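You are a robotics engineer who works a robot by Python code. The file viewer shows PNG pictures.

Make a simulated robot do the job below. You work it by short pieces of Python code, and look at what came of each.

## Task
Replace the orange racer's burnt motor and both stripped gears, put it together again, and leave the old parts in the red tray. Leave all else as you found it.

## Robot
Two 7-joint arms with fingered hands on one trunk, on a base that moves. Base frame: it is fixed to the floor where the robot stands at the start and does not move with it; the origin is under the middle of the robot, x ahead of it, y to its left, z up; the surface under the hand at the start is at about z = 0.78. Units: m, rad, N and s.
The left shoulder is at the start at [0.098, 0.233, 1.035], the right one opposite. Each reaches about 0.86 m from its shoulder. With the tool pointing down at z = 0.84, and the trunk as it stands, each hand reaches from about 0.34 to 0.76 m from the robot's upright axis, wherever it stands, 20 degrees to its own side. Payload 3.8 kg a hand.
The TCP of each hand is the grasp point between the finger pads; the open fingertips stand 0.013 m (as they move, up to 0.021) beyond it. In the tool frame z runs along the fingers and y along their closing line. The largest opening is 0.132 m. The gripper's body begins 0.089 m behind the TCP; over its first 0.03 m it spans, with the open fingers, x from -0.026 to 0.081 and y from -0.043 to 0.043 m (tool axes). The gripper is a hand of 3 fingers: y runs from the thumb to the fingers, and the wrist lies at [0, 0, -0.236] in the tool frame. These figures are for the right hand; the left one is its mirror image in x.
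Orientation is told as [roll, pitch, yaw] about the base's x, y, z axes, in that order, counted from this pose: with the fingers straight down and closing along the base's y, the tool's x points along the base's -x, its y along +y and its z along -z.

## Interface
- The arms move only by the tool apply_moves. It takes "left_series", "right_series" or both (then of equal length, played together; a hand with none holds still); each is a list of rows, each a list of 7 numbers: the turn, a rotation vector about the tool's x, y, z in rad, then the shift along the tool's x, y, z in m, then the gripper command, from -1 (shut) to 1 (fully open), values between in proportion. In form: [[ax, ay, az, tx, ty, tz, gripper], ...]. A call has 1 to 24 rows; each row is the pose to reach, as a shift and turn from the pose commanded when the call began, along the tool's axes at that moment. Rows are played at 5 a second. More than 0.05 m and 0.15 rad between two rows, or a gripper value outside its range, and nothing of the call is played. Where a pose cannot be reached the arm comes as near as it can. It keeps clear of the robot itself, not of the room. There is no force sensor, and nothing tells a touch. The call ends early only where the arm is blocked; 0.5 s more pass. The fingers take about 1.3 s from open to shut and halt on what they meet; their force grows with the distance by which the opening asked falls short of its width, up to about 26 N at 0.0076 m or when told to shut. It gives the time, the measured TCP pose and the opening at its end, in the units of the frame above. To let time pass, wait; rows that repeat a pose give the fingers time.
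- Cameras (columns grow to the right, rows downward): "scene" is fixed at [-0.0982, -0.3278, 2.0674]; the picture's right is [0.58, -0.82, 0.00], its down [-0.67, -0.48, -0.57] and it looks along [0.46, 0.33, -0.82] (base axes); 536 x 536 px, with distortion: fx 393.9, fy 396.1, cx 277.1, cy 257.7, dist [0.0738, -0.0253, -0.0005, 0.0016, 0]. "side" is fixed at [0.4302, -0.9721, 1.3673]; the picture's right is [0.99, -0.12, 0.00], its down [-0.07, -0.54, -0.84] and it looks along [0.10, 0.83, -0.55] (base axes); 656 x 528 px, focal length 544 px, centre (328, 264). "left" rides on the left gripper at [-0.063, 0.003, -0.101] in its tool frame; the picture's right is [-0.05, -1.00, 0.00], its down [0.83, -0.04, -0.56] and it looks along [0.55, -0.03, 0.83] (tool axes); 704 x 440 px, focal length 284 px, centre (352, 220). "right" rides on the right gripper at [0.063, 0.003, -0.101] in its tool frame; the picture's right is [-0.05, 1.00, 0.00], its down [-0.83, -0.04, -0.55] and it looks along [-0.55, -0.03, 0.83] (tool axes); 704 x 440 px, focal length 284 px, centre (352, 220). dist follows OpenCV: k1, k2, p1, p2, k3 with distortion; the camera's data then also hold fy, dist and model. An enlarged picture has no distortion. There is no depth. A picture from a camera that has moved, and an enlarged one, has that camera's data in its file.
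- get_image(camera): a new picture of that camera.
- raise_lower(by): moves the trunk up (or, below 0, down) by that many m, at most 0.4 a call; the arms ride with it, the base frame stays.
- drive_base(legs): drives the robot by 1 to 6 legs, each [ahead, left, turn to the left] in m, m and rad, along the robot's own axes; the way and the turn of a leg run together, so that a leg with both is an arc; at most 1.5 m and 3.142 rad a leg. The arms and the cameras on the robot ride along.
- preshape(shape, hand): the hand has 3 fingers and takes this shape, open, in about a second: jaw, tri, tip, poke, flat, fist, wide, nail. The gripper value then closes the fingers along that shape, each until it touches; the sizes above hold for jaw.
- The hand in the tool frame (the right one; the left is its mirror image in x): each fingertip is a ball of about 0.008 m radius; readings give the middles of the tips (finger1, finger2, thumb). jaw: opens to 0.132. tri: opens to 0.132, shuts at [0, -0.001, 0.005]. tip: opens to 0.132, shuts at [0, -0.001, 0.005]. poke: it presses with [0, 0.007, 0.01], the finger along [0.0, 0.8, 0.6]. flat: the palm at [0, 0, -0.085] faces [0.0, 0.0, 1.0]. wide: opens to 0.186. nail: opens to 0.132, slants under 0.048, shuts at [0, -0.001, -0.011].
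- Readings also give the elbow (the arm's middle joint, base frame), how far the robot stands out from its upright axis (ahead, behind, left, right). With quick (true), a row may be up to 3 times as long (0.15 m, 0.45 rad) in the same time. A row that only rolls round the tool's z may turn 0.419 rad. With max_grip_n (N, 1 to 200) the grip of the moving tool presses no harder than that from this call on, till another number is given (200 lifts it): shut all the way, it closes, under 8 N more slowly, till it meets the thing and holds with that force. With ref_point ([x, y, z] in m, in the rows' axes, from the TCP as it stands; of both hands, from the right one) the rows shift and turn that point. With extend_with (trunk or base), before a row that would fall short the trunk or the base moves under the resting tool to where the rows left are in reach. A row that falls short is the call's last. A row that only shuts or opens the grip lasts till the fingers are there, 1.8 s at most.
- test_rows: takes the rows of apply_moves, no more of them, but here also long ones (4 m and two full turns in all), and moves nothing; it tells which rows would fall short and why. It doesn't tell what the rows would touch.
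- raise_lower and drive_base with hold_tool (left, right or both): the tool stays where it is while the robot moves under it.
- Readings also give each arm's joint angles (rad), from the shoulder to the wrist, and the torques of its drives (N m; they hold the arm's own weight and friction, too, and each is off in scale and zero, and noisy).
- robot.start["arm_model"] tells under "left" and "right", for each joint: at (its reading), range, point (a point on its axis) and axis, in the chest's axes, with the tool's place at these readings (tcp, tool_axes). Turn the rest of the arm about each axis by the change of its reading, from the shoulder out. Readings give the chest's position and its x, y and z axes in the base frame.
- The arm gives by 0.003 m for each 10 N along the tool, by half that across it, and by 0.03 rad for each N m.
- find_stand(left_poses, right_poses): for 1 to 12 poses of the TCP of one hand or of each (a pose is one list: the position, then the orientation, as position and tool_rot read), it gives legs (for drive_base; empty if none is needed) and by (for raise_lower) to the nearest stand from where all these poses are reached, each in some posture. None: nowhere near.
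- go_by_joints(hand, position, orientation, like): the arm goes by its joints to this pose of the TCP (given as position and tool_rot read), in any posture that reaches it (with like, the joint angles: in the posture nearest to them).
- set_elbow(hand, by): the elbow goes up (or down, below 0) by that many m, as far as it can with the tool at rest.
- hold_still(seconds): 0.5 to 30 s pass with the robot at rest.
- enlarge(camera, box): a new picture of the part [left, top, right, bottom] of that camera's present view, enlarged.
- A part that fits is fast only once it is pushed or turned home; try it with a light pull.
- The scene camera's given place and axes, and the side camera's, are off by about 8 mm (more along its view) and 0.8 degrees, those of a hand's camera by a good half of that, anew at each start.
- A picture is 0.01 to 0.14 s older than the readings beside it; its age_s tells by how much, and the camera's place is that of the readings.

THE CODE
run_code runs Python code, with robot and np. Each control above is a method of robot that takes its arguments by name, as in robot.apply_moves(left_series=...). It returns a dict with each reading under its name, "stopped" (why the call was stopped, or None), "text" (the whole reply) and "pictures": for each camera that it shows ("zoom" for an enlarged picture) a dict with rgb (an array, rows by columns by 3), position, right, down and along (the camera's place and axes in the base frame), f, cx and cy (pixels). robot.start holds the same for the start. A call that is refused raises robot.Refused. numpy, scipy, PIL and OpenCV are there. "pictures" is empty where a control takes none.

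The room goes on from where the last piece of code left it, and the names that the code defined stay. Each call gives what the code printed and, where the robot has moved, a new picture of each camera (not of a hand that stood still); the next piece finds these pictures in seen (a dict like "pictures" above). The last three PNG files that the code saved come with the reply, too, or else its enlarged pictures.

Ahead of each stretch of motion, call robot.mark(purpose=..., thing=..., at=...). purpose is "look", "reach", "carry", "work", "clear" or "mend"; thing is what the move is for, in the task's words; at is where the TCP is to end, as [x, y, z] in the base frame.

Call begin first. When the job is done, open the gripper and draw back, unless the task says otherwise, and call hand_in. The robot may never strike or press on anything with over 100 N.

Request:
begin()

```text
The code runs in /workdir/runs/start0.
t: 0.0
left_position: [0.5379, 0.0623, 1.0124]
left_tool_rot: [-0.003, 0.001, -0.001]
left_grip_width: 0.132
left_shape: jaw
left_fingertips: [[-0.0122, 0.074, 0.0047], [0.0123, 0.0745, 0.0048], [-0.0001, -0.0753, 0.0042]]
left_joint angles: [2.29, 0.803, -1.051, 1.368, -1.372, 1.97, -0.417]
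left_joint torques: [14.07, 6.17, 4.05, -1.73, -0.03, -0.09, 0.01]
left_elbow: [0.4005, 0.2986, 1.1276]
right_position: [0.3432, -0.2755, 0.9818]
right_tool_rot: [-0.002, -0.002, 0.001]
right_grip_width: 0.1318
right_shape: jaw
right_fingertips: [[0.0125, 0.0736, 0.0044], [-0.0124, 0.0742, 0.005], [0.0006, -0.0751, 0.0042]]
right_joint angles: [1.63, 1.587, -0.312, 2.267, 2.157, -2.011, -0.291]
right_joint torques: [5.45, 4.43, 3.16, -3.28, 0.04, -0.03, 0.03]
right_elbow: [0.2431, -0.5212, 1.08]
trunk travel left (down, up): [-0.325, 0.157]
robot x, y, heading: [-0.0001, -0.0021, 0.001]
stands out: [0.625, 0.283, 0.373, 0.591]
chest position: [0.0507, -0.0008, 1.0247]
chest axes: [[0.8578, 0.0, -0.514], [0.0, 1.0, 0.0], [0.514, 0.0, 0.8578]]
at 0 s; pictures: scene, right, left, side
```

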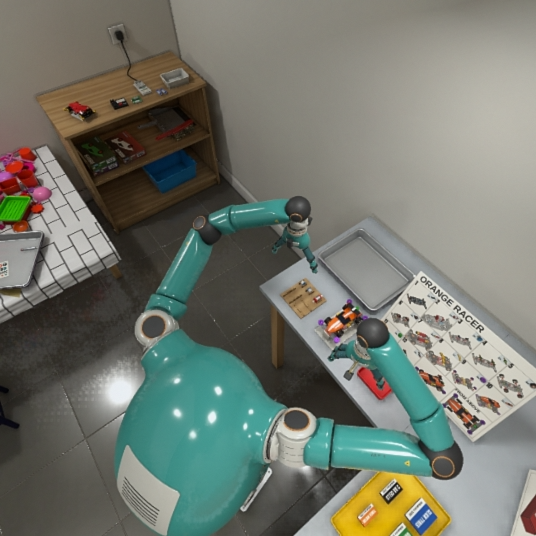

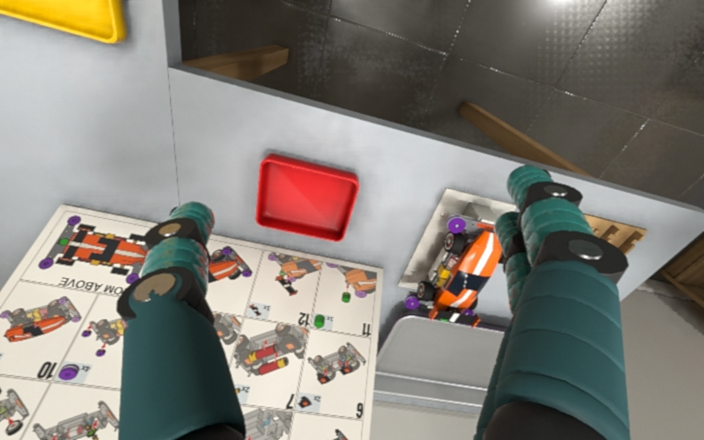

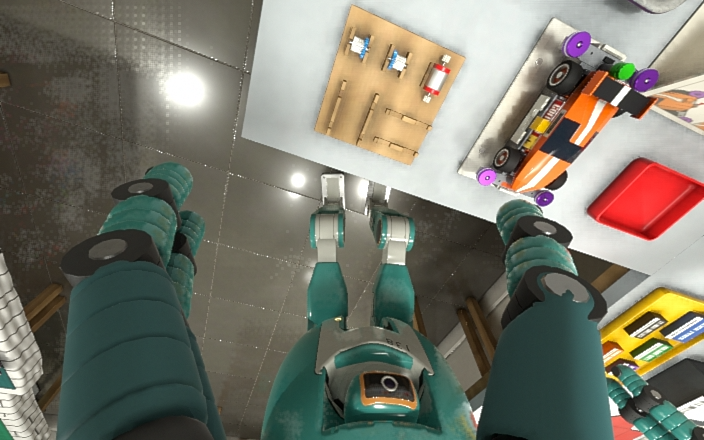

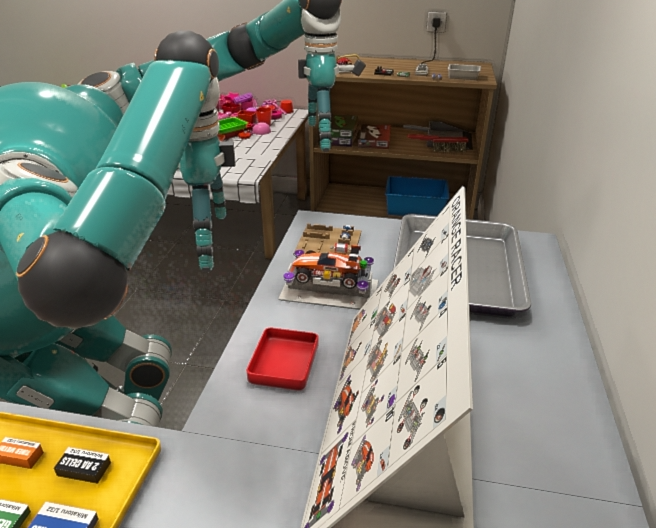

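```python
from PIL import Image
import cv2, json
def save(p,name):
    Image.fromarray(p['rgb']).save(name)
def zoom(cam,box,name=None):
    r=robot.enlarge(camera=cam,box=box)
    p=r['pictures']['zoom']
    if name: save(p,name)
    return p
print(robot.start.keys())
print(robot.start['arm_model'])
for k,p in robot.start['pictures'].items():
    print(k,{a:b for a,b in p.items() if a!='rgb'},p['rgb'].shape)
z1=zoom('scene',[380,265,536,445],'a.png')
z2=zoom('left',[440,0,680,220],'b.png')
z3=zoom('left',[300,0,480,180],'c.png')
print(z1['rgb'].shape,{a:b for a,b in z1.items() if a!='rgb'})
```

```text
dict_keys(['stopped', 'text', 't', 'left_position', 'left_tool_rot', 'left_grip_width', 'left_shape', 'left_fingertips', 'left_joint angles', 'left_joint torques', 'left_elbow', 'right_position', 'right_tool_rot', 'right_grip_width', 'right_shape', 'right_fingertips', 'right_joint angles', 'right_joint torques', 'right_elbow', 'trunk travel left (down, up)', 'robot x, y, heading', 'stands out', 'chest position', 'chest axes', 'pictures', 'arm_model'])
{'left': {'at': [2.29005, 0.80215, -1.05121, 1.36834, -1.37183, 1.97013, -0.41731], 'range': [[-1.15192, 2.96706], [-0.40143, 2.56563], [-2.56563, 2.56563], [0.03491, 2.51327], [-2.86234, 2.86234], [-2.00713, 2.00713], [-3.00197, 3.00197]], 'point': [[0.02, 0.1739, 0.0], [0.0353, 0.2329, 0.0323], [0.0991, 0.2609, 0.0994], [0.2476, 0.299, 0.2677], [0.2782, 0.2327, 0.3356], [0.3025, 0.0623, 0.4421], [0.3308, 0.0623, 0.3949]], 'axis': [[0.0, -0.9553, -0.2955], [-0.6588, -0.2223, 0.7187], [-0.6594, -0.2892, -0.6939], [0.7516, -0.2693, -0.6021], [-0.1201, 0.8417, -0.5264], [0.7843, 0.4055, 0.4695], [-0.514, 0.0011, 0.8578]], 'slides': [False, False, False, False, False, False, False], 'tcp': [0.424, 0.062, 0.2394], 'tool_axes':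 [[-0.8578, -0.0002, -0.514], [0.0004, 1.0, -0.0011], [0.514, -0.0011, -0.8578]]}, 'right': {'at': [1.62979, 1.58668, -0.31224, 2.26648, 2.15758, -2.0101, -0.2913], 'range': [[-1.15192, 2.96706], [-0.40143, 2.56563], [-2.56563, 2.56563], [0.03491, 2.51327], [-2.86234, 2.86234], [-2.00713, 2.00713], [-3.00197, 3.00197]], 'point': [[0.02, -0.1739, 0.0], [0.0404, -0.2365, 0.0206], [0.0674, -0.3248, 0.0496], [0.1376, -0.5197, 0.1438], [0.1489, -0.4509, 0.215], [0.1496, -0.2754, 0.3158], [0.1779, -0.2754, 0.2686]], 'axis': [[0.0, -0.9553, 0.2955], [0.0589, -0.295, -0.9537], [0.2798, -0.9122, 0.2994], [-0.93, -0.1801, 0.3204], [0.0036, 0.8672, 0.4979], [0.821, -0.2869, 0.4937], [0.5152, -0.0004, -0.8571]], 'slides': [False, False, False, False, False, False, False], 'tcp': [0.2714, -0.2755, 0.1132], 'tool_axes': [[-0.8571, -0.0004, -0.5152], [-0.0001, 1.0, -0.0005], [0.5152, -0.0004, -0.8571]]}}
scene {'position': array([-0.0982, -0.3278,  2.0674]), 'right': array([ 0.579 , -0.8153,  0.    ]), 'down': array([-0.6704, -0.4761, -0.5691]), 'along': array([ 0.464 ,  0.3295, -0.8223]), 'f': 393.9, 'cx': 277.1, 'cy': 257.7, 'fy': 396.1, 'dist': array([ 0.0738, -0.0253, -0.0005,  0.0016,  0.    ]), 'model': 'radial', 'age_s': 0.031} (536, 536, 3)
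right {'position': array([ 0.2792, -0.2723,  1.0837]), 'right': array([ 5.120e-02,  9.987e-01, -1.000e-04]), 'down': array([ 0.8303, -0.0425,  0.5557]), 'along': array([ 0.555 , -0.0284, -0.8314]), 'f': 283.9, 'cx': 352.0, 'cy': 220.0, 'age_s': 0.05} (440, 704, 3)
left {'position': array([0.601 , 0.0665, 1.1128]), 'right': array([ 0.0541, -0.9985,  0.0019]), 'down': array([-0.8304, -0.0439,  0.5555]), 'along': array([-0.5547, -0.0317, -0.8315]), 'f': 283.9, 'cx': 352.0, 'cy': 220.0, 'age_s': 0.051} (440, 704, 3)
side {'position': array([ 0.4302, -0.9721,  1.3673]), 'right': array([ 0.9929, -0.1194,  0.    ]), 'down': array([-0.0653, -0.5428, -0.8373]), 'along': array([ 0.0999,  0.8313, -0.5467]), 'f': 543.5, 'cx': 328.0, 'cy': 264.0, 'age_s': 0.026} (528, 656, 3)
(536, 536, 3) {'position': array([-0.0982, -0.3278,  2.0674]), 'right': array([ 0.579 , -0.8153,  0.    ]), 'down': array([-0.6704, -0.4761, -0.5691]), 'along': array([ 0.464 ,  0.3295, -0.8223]), 'f': 1201.4, 'cx': -269.5, 'cy': -21.8, 'age_s': 0.031}
at 0 s; pictures: a.png, b.png, c.png
```

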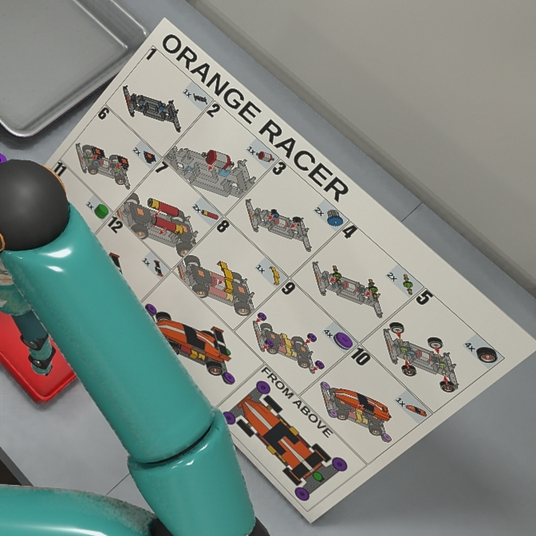

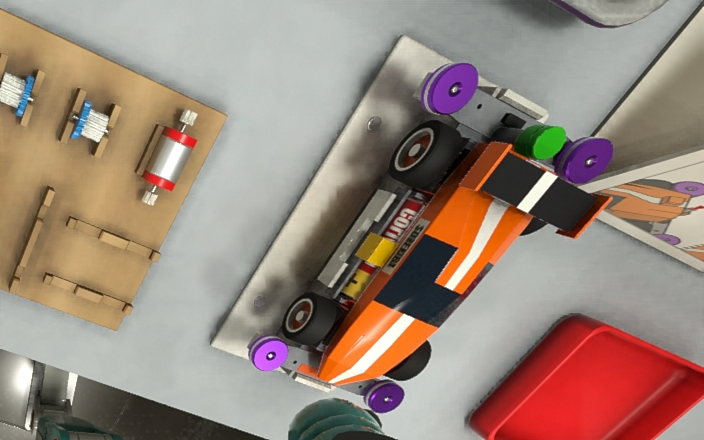

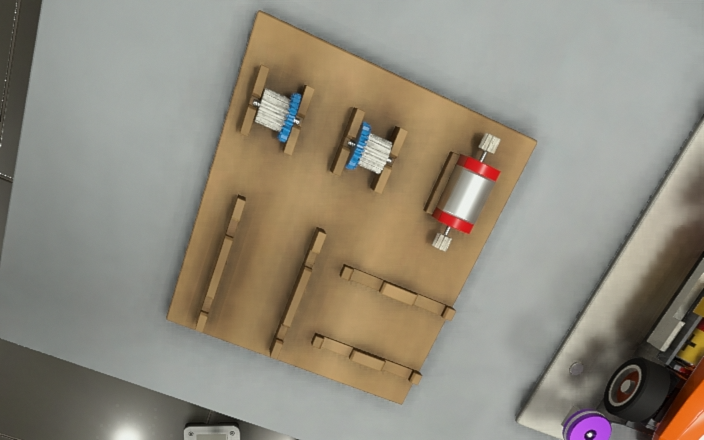

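```python
z1=zoom('scene',[405,275,475,345],'a.png')
z2=zoom('scene',[440,305,520,385],'b.png')
z3=zoom('scene',[385,300,455,370],'c.png')
```

```text
at 0 s; pictures: a.png, b.png, c.png
```

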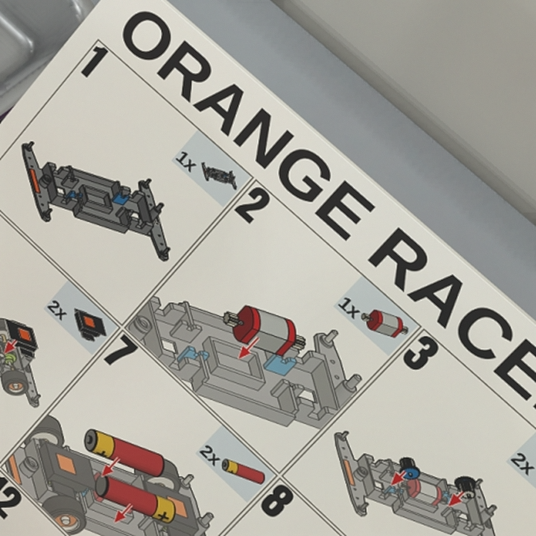

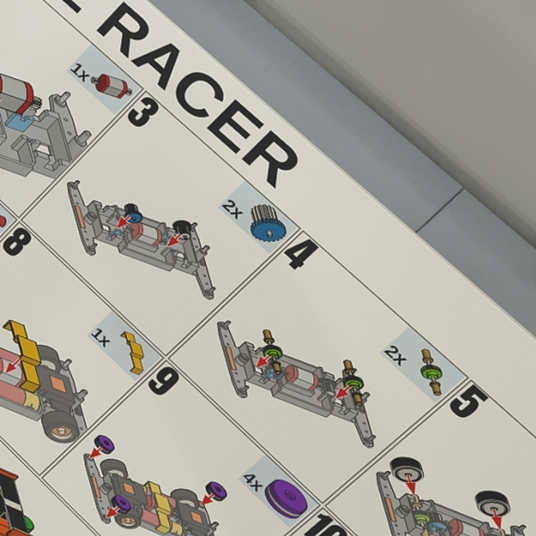

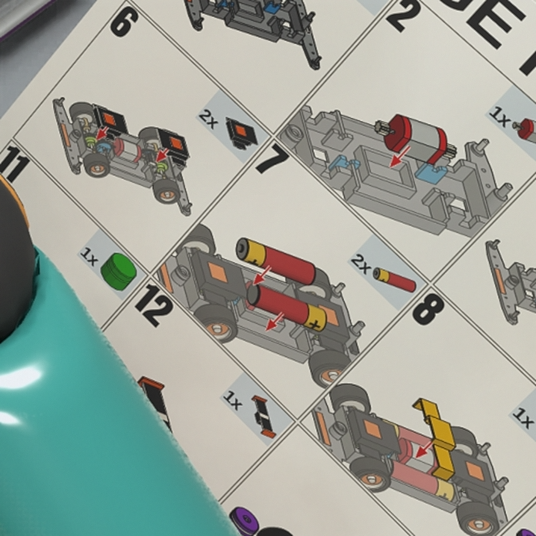

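```python
z1=zoom('right',[220,235,390,345],'a.png')
z2=zoom('right',[220,320,390,440],'b.png')
z3=zoom('right',[0,195,190,400],'c.png')
for n in 'abc':
    Image.open(n+'.png').rotate(180).save(n+'.png')
```

```text
at 0 s; pictures: a.png, b.png, c.png
```

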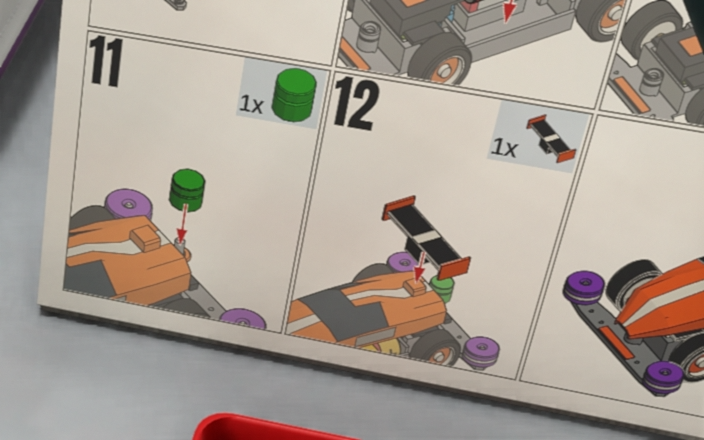

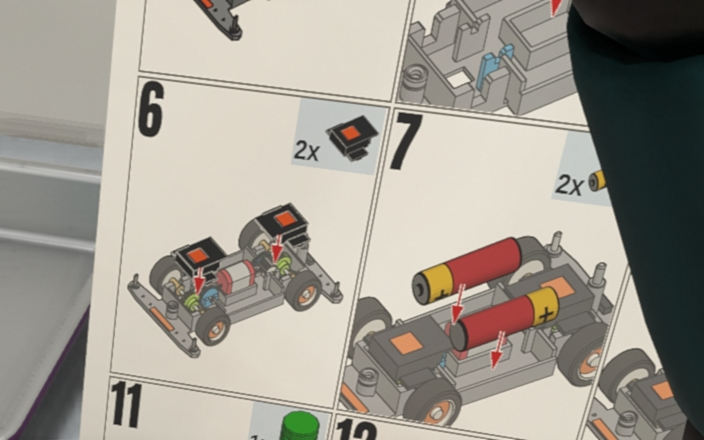

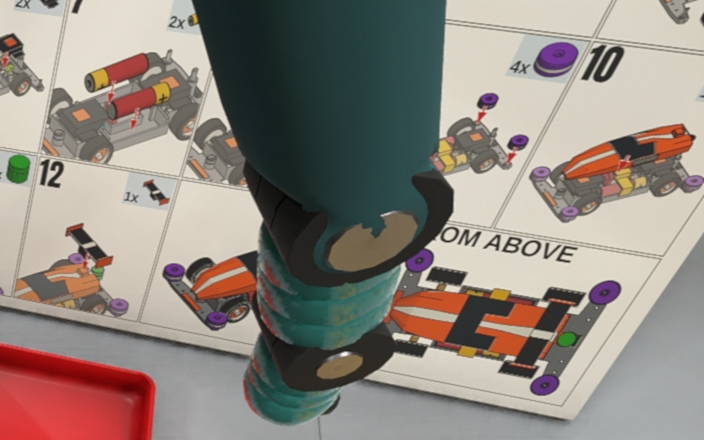

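```python
def rot_up(p,ang,scale=2,name='a.png',crop=None):
    im=Image.fromarray(p['rgb']).resize((p['rgb'].shape[1]*scale,p['rgb'].shape[0]*scale),Image.BICUBIC).rotate(ang,Image.BICUBIC)
    if crop: im=im.crop(crop)
    im.save(name)
z1=zoom('scene',[412,285,462,335]); rot_up(z1,42,2,'a.png')
z2=zoom('scene',[424,300,474,350]); rot_up(z2,42,2,'b.png')
z3=zoom('scene',[445,315,495,365]); rot_up(z3,42,2,'c.png')
```

```text
at 0 s; pictures: a.png, b.png, c.png
```

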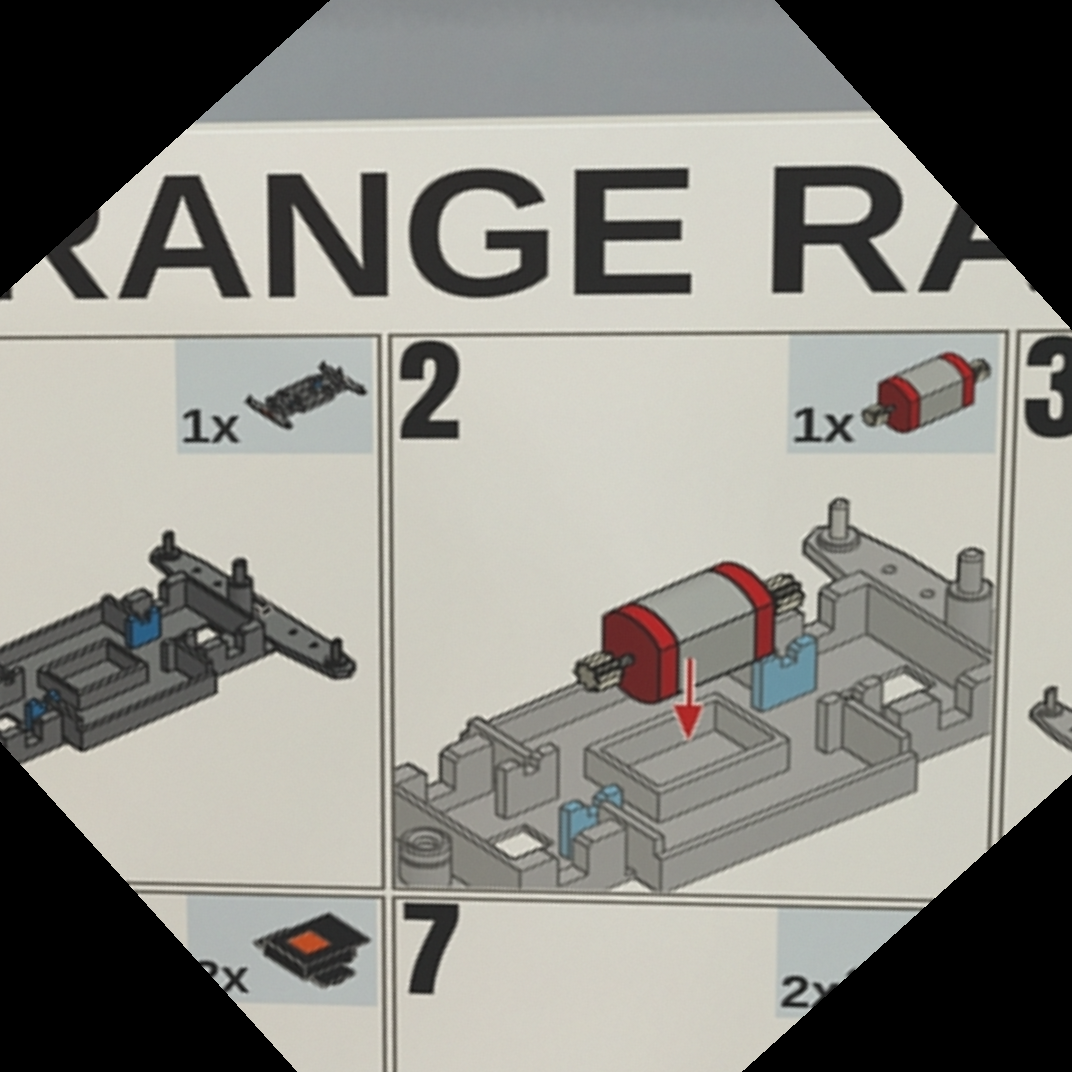

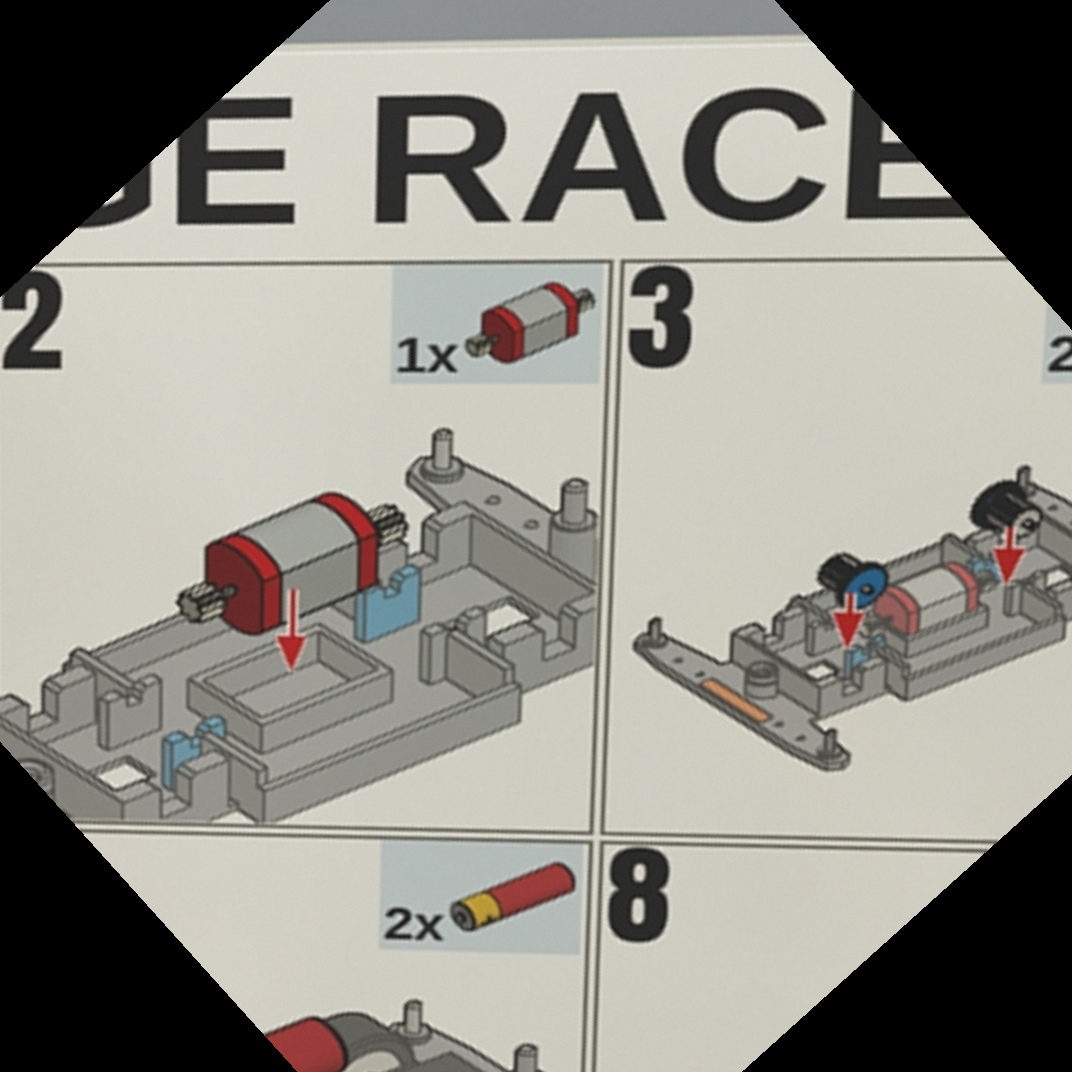

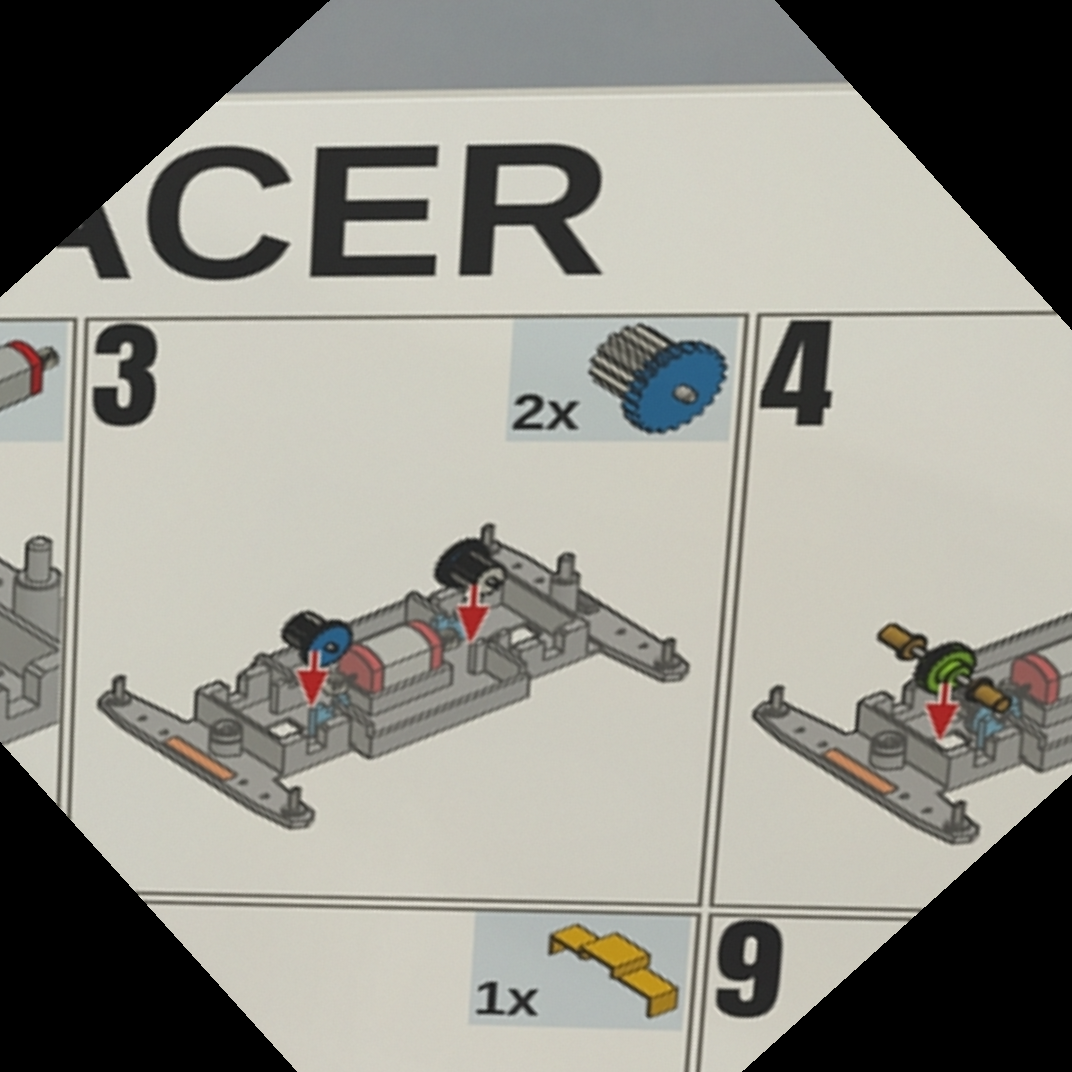

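```python
z1=zoom('scene',[462,330,512,380]); rot_up(z1,42,2,'a.png')
z2=zoom('scene',[484,350,534,400]); rot_up(z2,42,2,'b.png')
z3=zoom('scene',[425,335,505,415]); rot_up(z3,42,2,'c.png')
```

```text
at 0 s; pictures: a.png, b.png, c.png
```

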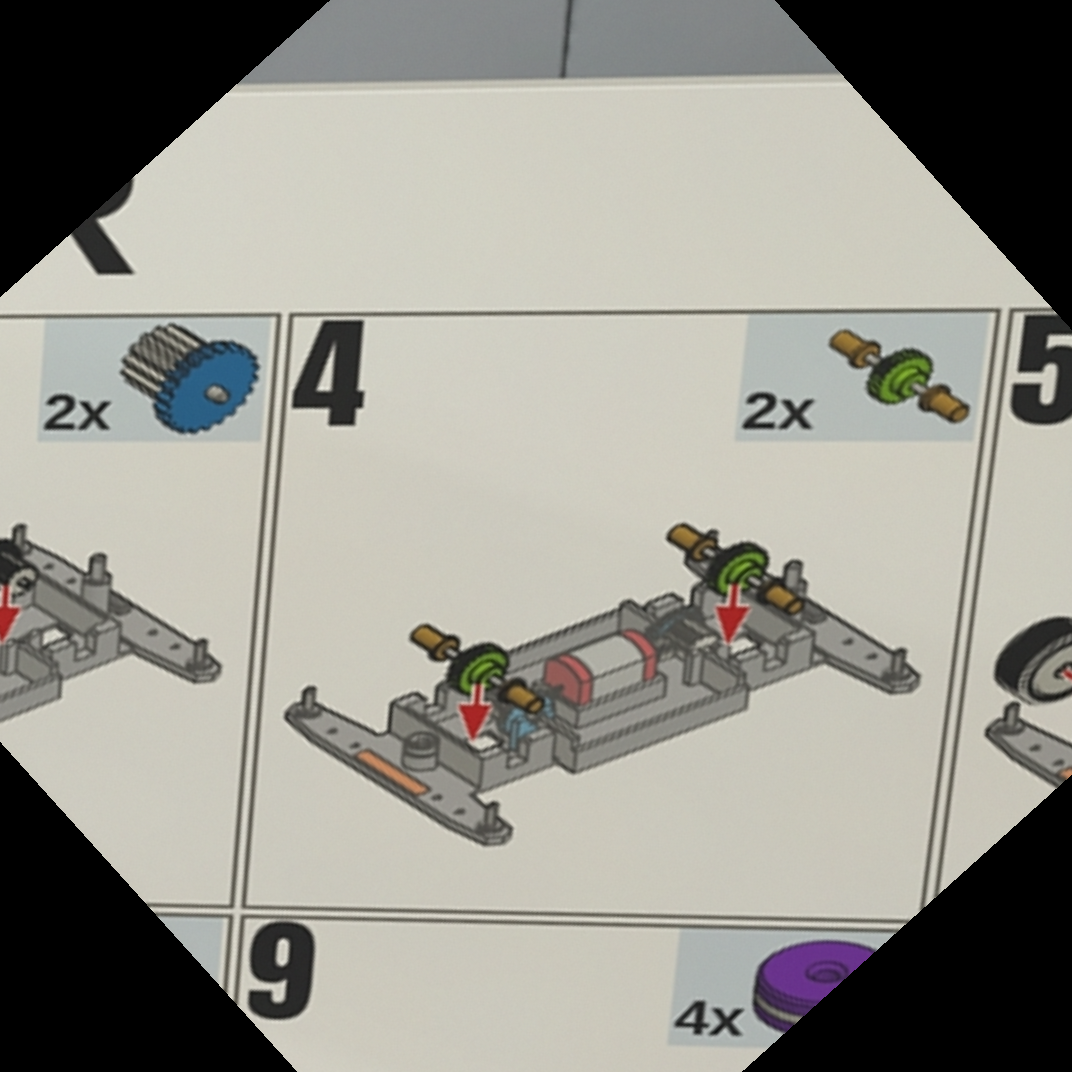

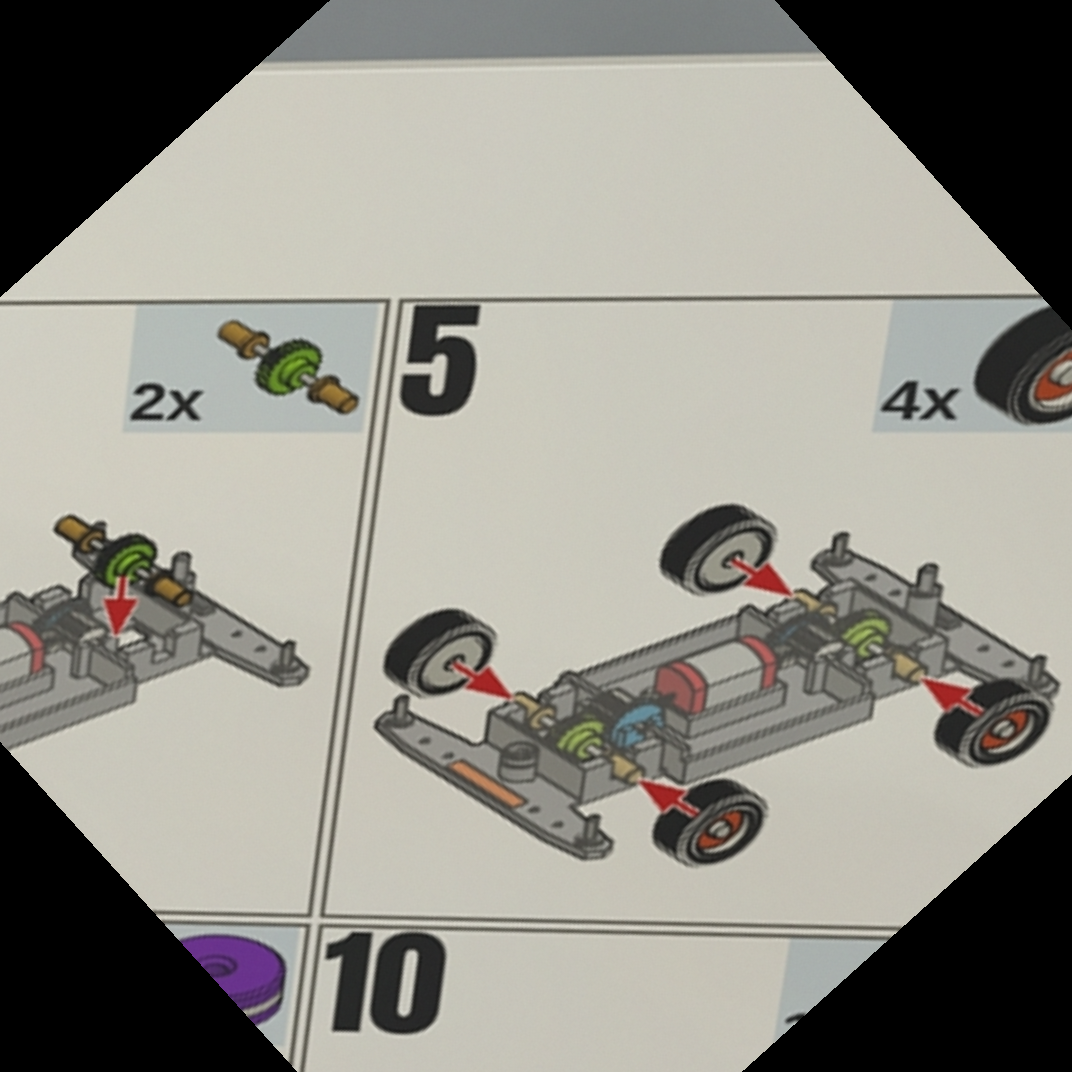

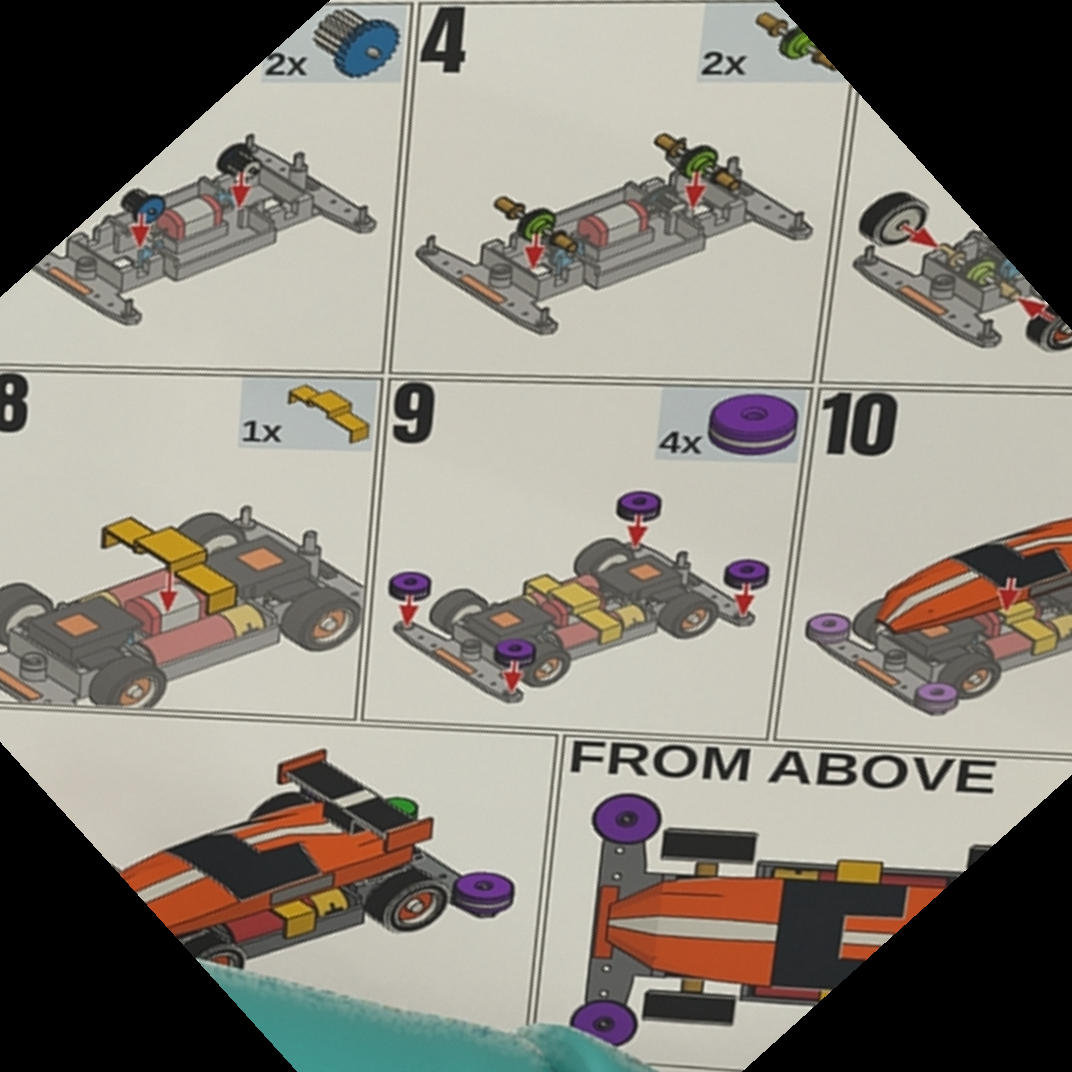

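```python
z1=zoom('side',[272,215,392,315],'a.png')
z2=zoom('right',[385,180,545,330],'b.png')
z3=zoom('scene',[275,270,375,370],'c.png')
```

```text
at 0 s; pictures: a.png, b.png, c.png
```

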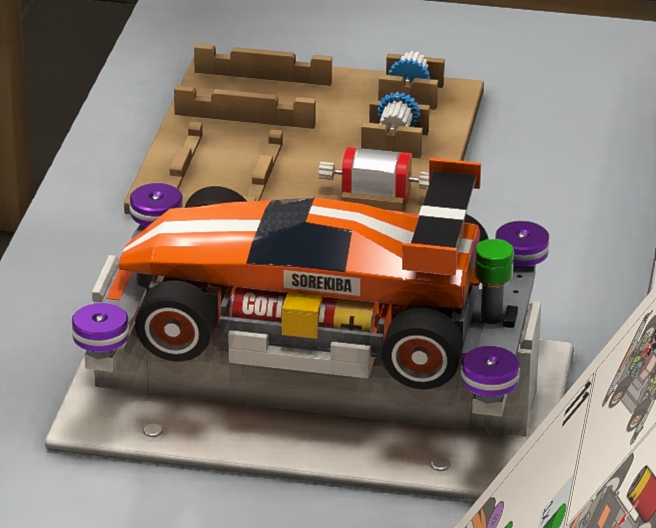

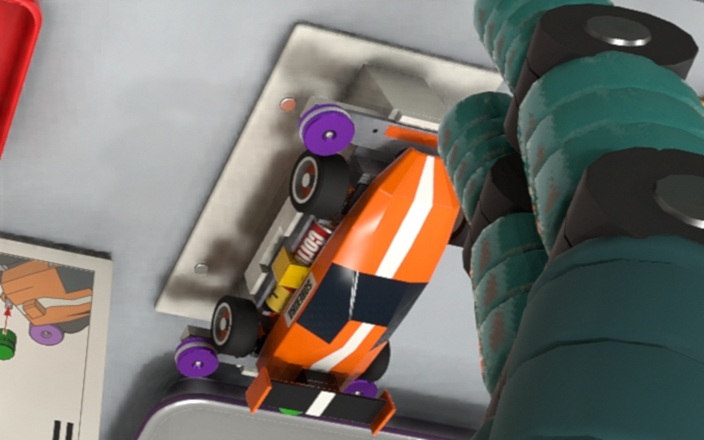

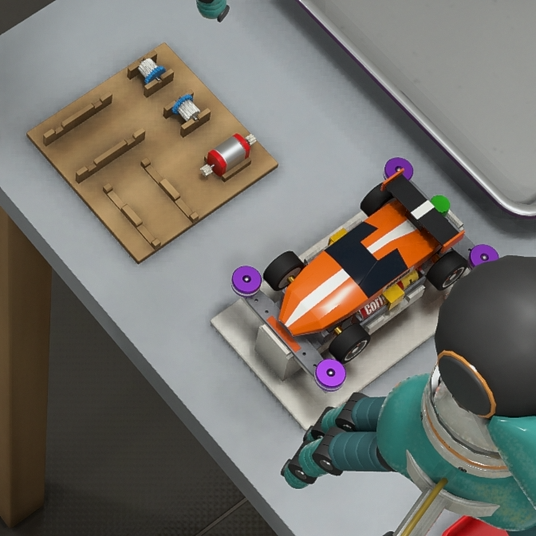

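```python
def ray(p,u,v):
    fy=p.get('fy',p['f'])
    x=(u-p['cx'])/p['f']; y=(v-p['cy'])/fy
    if 'dist' in p and p.get('dist') is not None:
        K=np.array([[p['f'],0,p['cx']],[0,fy,p['cy']],[0,0,1.]])
        x,y=cv2.undistortPoints(np.array([[[u,v]]],float),K,np.array(p['dist'],float))[0,0]
    d=np.array(p['along'])+x*np.array(p['right'])+y*np.array(p['down'])
    return np.array(p['position'],float),d/np.linalg.norm(d)
def onz(p,u,v,z):
    o,d=ray(p,u,v); return o+d*(z-o[2])/d[2]
def tri(obs):
    A=np.zeros((3,3));b=np.zeros(3);rs=[]
    for p,u,v in obs:
        o,d=ray(p,u,v);M=np.eye(3)-np.outer(d,d);A+=M;b+=M@o;rs.append((o,M))
    X=np.linalg.solve(A,b)
    return X,[round(float(np.linalg.norm(M@(X-o)))*1000,1) for o,M in rs]
def proj(p,X):
    d=np.array(X,float)-p['position']
    z=d@p['along']
    return np.stack([p['cx']+p['f']*(d@p['right'])/z,p['cy']+p.get('fy',p['f'])*(d@p['down'])/z],-1)
np.set_printoptions(precision=4,suppress=True,linewidth=160)
Z={}
Z['side0']=zoom('side',[272,215,392,315]);Z['right0']=zoom('right',[385,180,545,330]);Z['scene0']=zoom('scene',[275,270,375,370]);Z['left0']=zoom('left',[440,0,680,220]);Z['left0b']=zoom('left',[300,0,480,180])
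pts={'rollFL':[('side0',155,197),('scene0',246,279),('left0',268,354)],
'rollFR':[('side0',100,319),('scene0',330,373),('left0',385,396),('right0',329,134)],
'rollRL':[('side0',522,235),('left0',454,89)],
'rollRR':[('side0',490,362),('left0',593,162),('right0',197,362)],
'cap':[('side0',495,249),('scene0',440,203),('left0',545,140)],
'motor':[('side0',376,172),('scene0',228,155),('left0',168,158)],
'g1':[('side0',412,67),('scene0',150,71),('left0b',276,113)],
'g2':[('side0',398,110),('scene0',186,109),('left0b',371,151)],
'boardNL':[('scene0',27,135),('left0b',168,318)],
'boardNR':[('scene0',138,262),('left0b',403,403)],
'boardFR':[('scene0',278,165),('left0b',536,141)],
'boardFL':[('scene0',163,43),('left0b',259,11),('side0',484,81)],
'screw':[('side0',153,429),('right0',287,104)],
'screw2':[('side0',440,464),('right0',201,268)],
}
for k,v in pts.items(): print(k,*tri([(Z[a],b,c) for a,b,c in v]))
a=zoom('side',[285,215,375,260],'a.png')
b=zoom('left',[350,75,460,175],'b.png')
c=zoom('left',[550,20,665,130],'c.png')
```

```text
rollFL [ 0.4755 -0.0988  0.8199] [5.8, 7.4, 7.2]
rollFR [ 0.454  -0.1733  0.825 ] [2.6, 11.7, 7.0, 11.0]
rollRL [ 0.6044 -0.1343  0.8203] [3.0, 3.0]
rollRR [ 0.5815 -0.2095  0.8264] [5.0, 4.7, 6.3]
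cap [ 0.5869 -0.1772  0.8373] [5.9, 6.5, 5.3]
motor [ 0.5662 -0.0316  0.782 ] [5.9, 8.5, 7.3]
g1 [0.592  0.0503 0.7821] [6.0, 9.6, 8.8]
g2 [0.5802 0.0113 0.7842] [6.5, 8.8, 7.4]
boardNL [0.5017 0.0959 0.7676] [9.7, 9.7]
boardNR [ 0.4636 -0.0246  0.7667] [7.2, 7.2]
boardFR [ 0.5865 -0.0636  0.7561] [5.4, 5.4]
boardFL [0.6248 0.0594 0.768 ] [9.4, 8.2, 5.6]
screw [ 0.4764 -0.1694  0.7779] [5.4, 5.4]
screw2 [ 0.5717 -0.2002  0.778 ] [5.6, 5.6]
at 0 s; pictures: a.png, b.png, c.png
```

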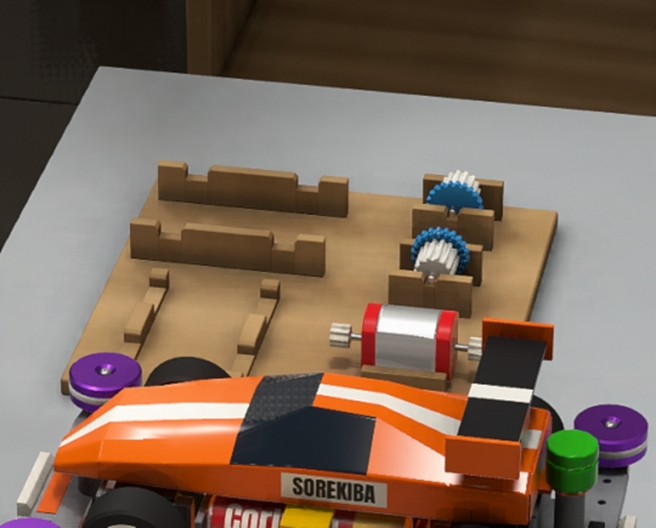

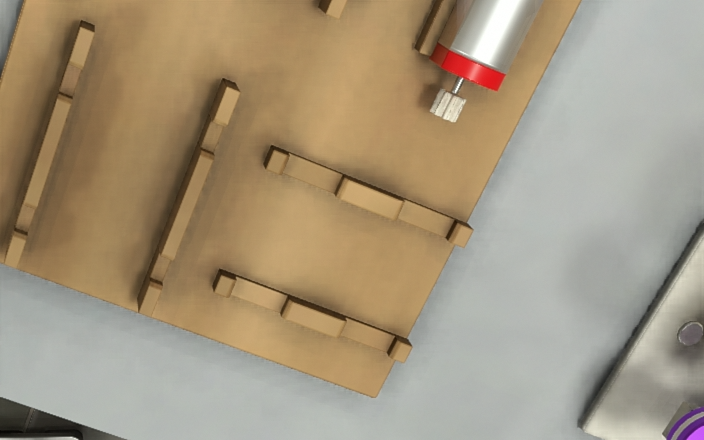

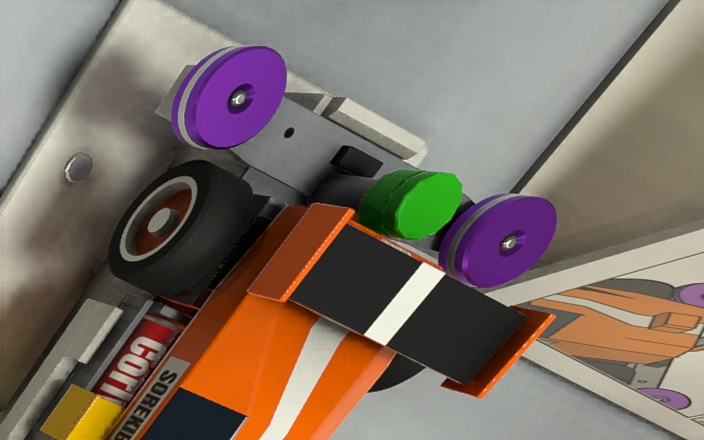

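```python
def ortho(p,z,xr,yr,res=0.0005,grid=0.05):
    xs=np.arange(xr[1],xr[0],-res); ys=np.arange(yr[1],yr[0],-res)
    X,Y=np.meshgrid(xs,ys,indexing='ij')
    uv=proj(p,np.stack([X,Y,np.full_like(X,z)],-1)).astype(np.float32)
    im=cv2.remap(p['rgb'],uv[...,0]-0.5,uv[...,1]-0.5,cv2.INTER_CUBIC)
    im=np.ascontiguousarray(im)
    if grid:
        for x in np.arange(np.ceil(xr[0]/grid)*grid,xr[1],grid):
            r=int((xr[1]-x)/res); cv2.line(im,(0,r),(im.shape[1],r),(0,255,255),1); cv2.putText(im,'%.2f'%x,(2,r-2),0,0.4,(255,0,0))
        for y in np.arange(np.ceil(yr[0]/grid)*grid,yr[1],grid):
            c=int((yr[1]-y)/res); cv2.line(im,(c,0),(c,im.shape[0]),(0,255,255),1); cv2.putText(im,'%.2f'%y,(c+2,12),0,0.4,(255,0,0))
    return im
ps=zoom('scene',[250,200,470,420])
Image.fromarray(ortho(ps,0.77,(0.3,0.95),(-0.55,0.2),0.0008)).save('a.png')
pd=zoom('side',[200,170,590,480])
Image.fromarray(ortho(pd,0.77,(0.3,0.95),(-0.55,0.2),0.0008)).save('b.png')
save(pd,'c.png')
import os; print(os.listdir('.'))
```

```text
['now.json', '.link', '.new', 'a.png', '.mark', 'c.png', '.shown', 'printed.txt', 'pics', 'b.png']
at 0 s; pictures: a.png, b.png, c.png
```

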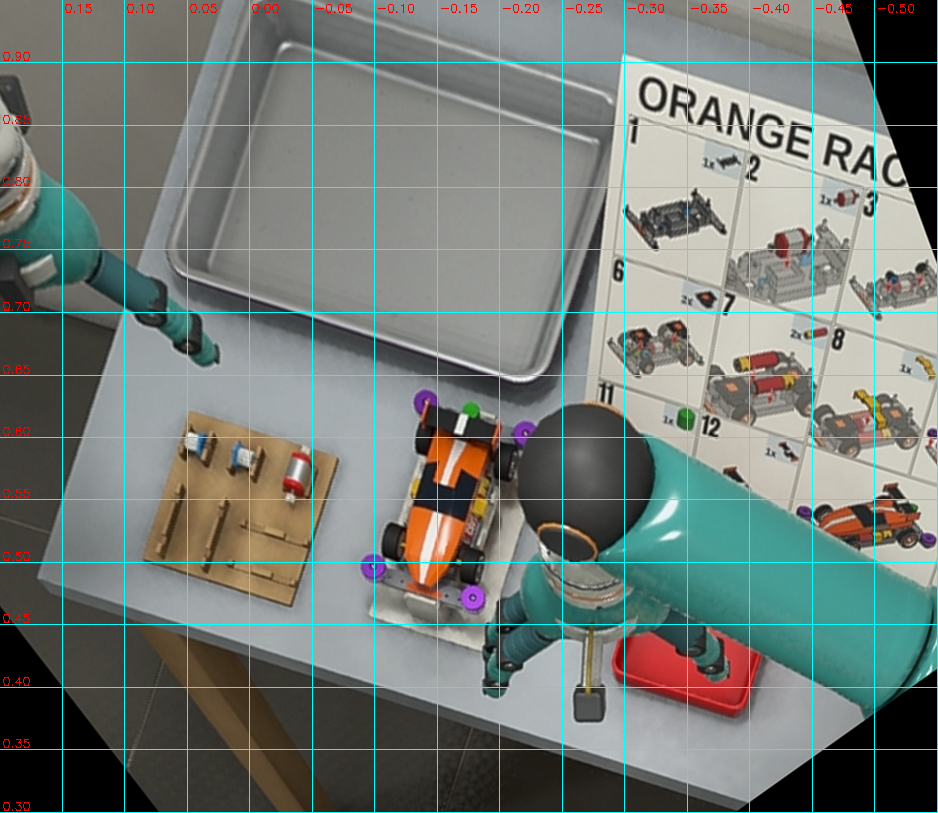

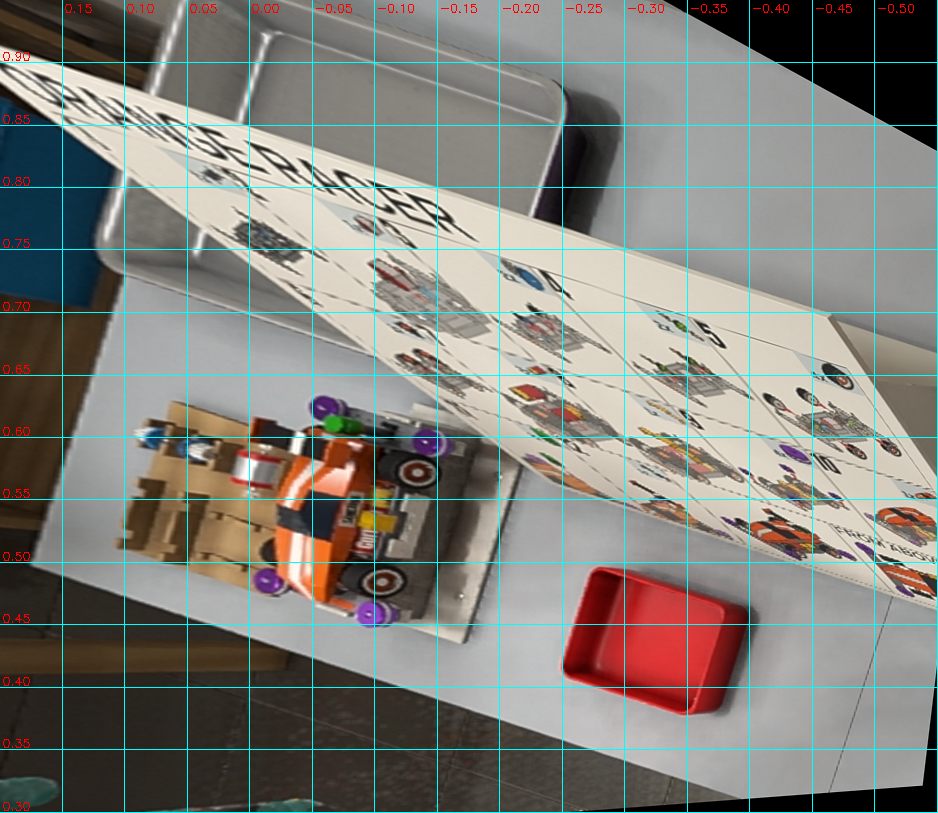

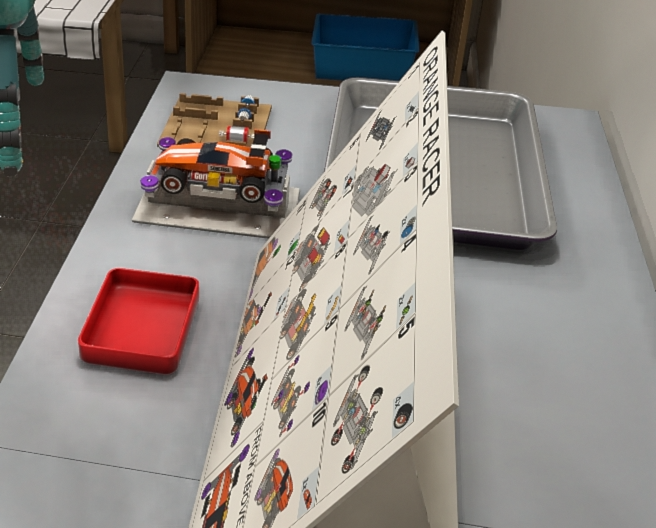

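```python
a=zoom('side',[165,140,255,280],'a.png')
b=zoom('scene',[315,325,405,405],'b.png')
c=zoom('scene',[255,195,335,285],'c.png')
print(robot.start['text'])
help(robot.apply_moves)
```

```text
t: 0.0
left_position: [0.5379, 0.0623, 1.0124]
left_tool_rot: [-0.003, 0.001, -0.001]
left_grip_width: 0.132
left_shape: jaw
left_fingertips: [[-0.0122, 0.074, 0.0047], [0.0123, 0.0745, 0.0048], [-0.0001, -0.0753, 0.0042]]
left_joint angles: [2.29, 0.803, -1.051, 1.368, -1.372, 1.97, -0.417]
left_joint torques: [14.07, 6.17, 4.05, -1.73, -0.03, -0.09, 0.01]
left_elbow: [0.4005, 0.2986, 1.1276]
right_position: [0.3432, -0.2755, 0.9818]
right_tool_rot: [-0.002, -0.002, 0.001]
right_grip_width: 0.1318
right_shape: jaw
right_fingertips: [[0.0125, 0.0736, 0.0044], [-0.0124, 0.0742, 0.005], [0.0006, -0.0751, 0.0042]]
right_joint angles: [1.63, 1.587, -0.312, 2.267, 2.157, -2.011, -0.291]
right_joint torques: [5.45, 4.43, 3.16, -3.28, 0.04, -0.03, 0.03]
right_elbow: [0.2431, -0.5212, 1.08]
trunk travel left (down, up): [-0.325, 0.157]
robot x, y, heading: [-0.0001, -0.0021, 0.001]
stands out: [0.625, 0.283, 0.373, 0.591]
chest position: [0.0507, -0.0008, 1.0247]
chest axes: [[0.8578, 0.0, -0.514], [0.0, 1.0, 0.0], [0.514, 0.0, 0.8578]]
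Help on function call in module __main__:

call(**given)
at 0 s; pictures: a.png, b.png, c.png
```

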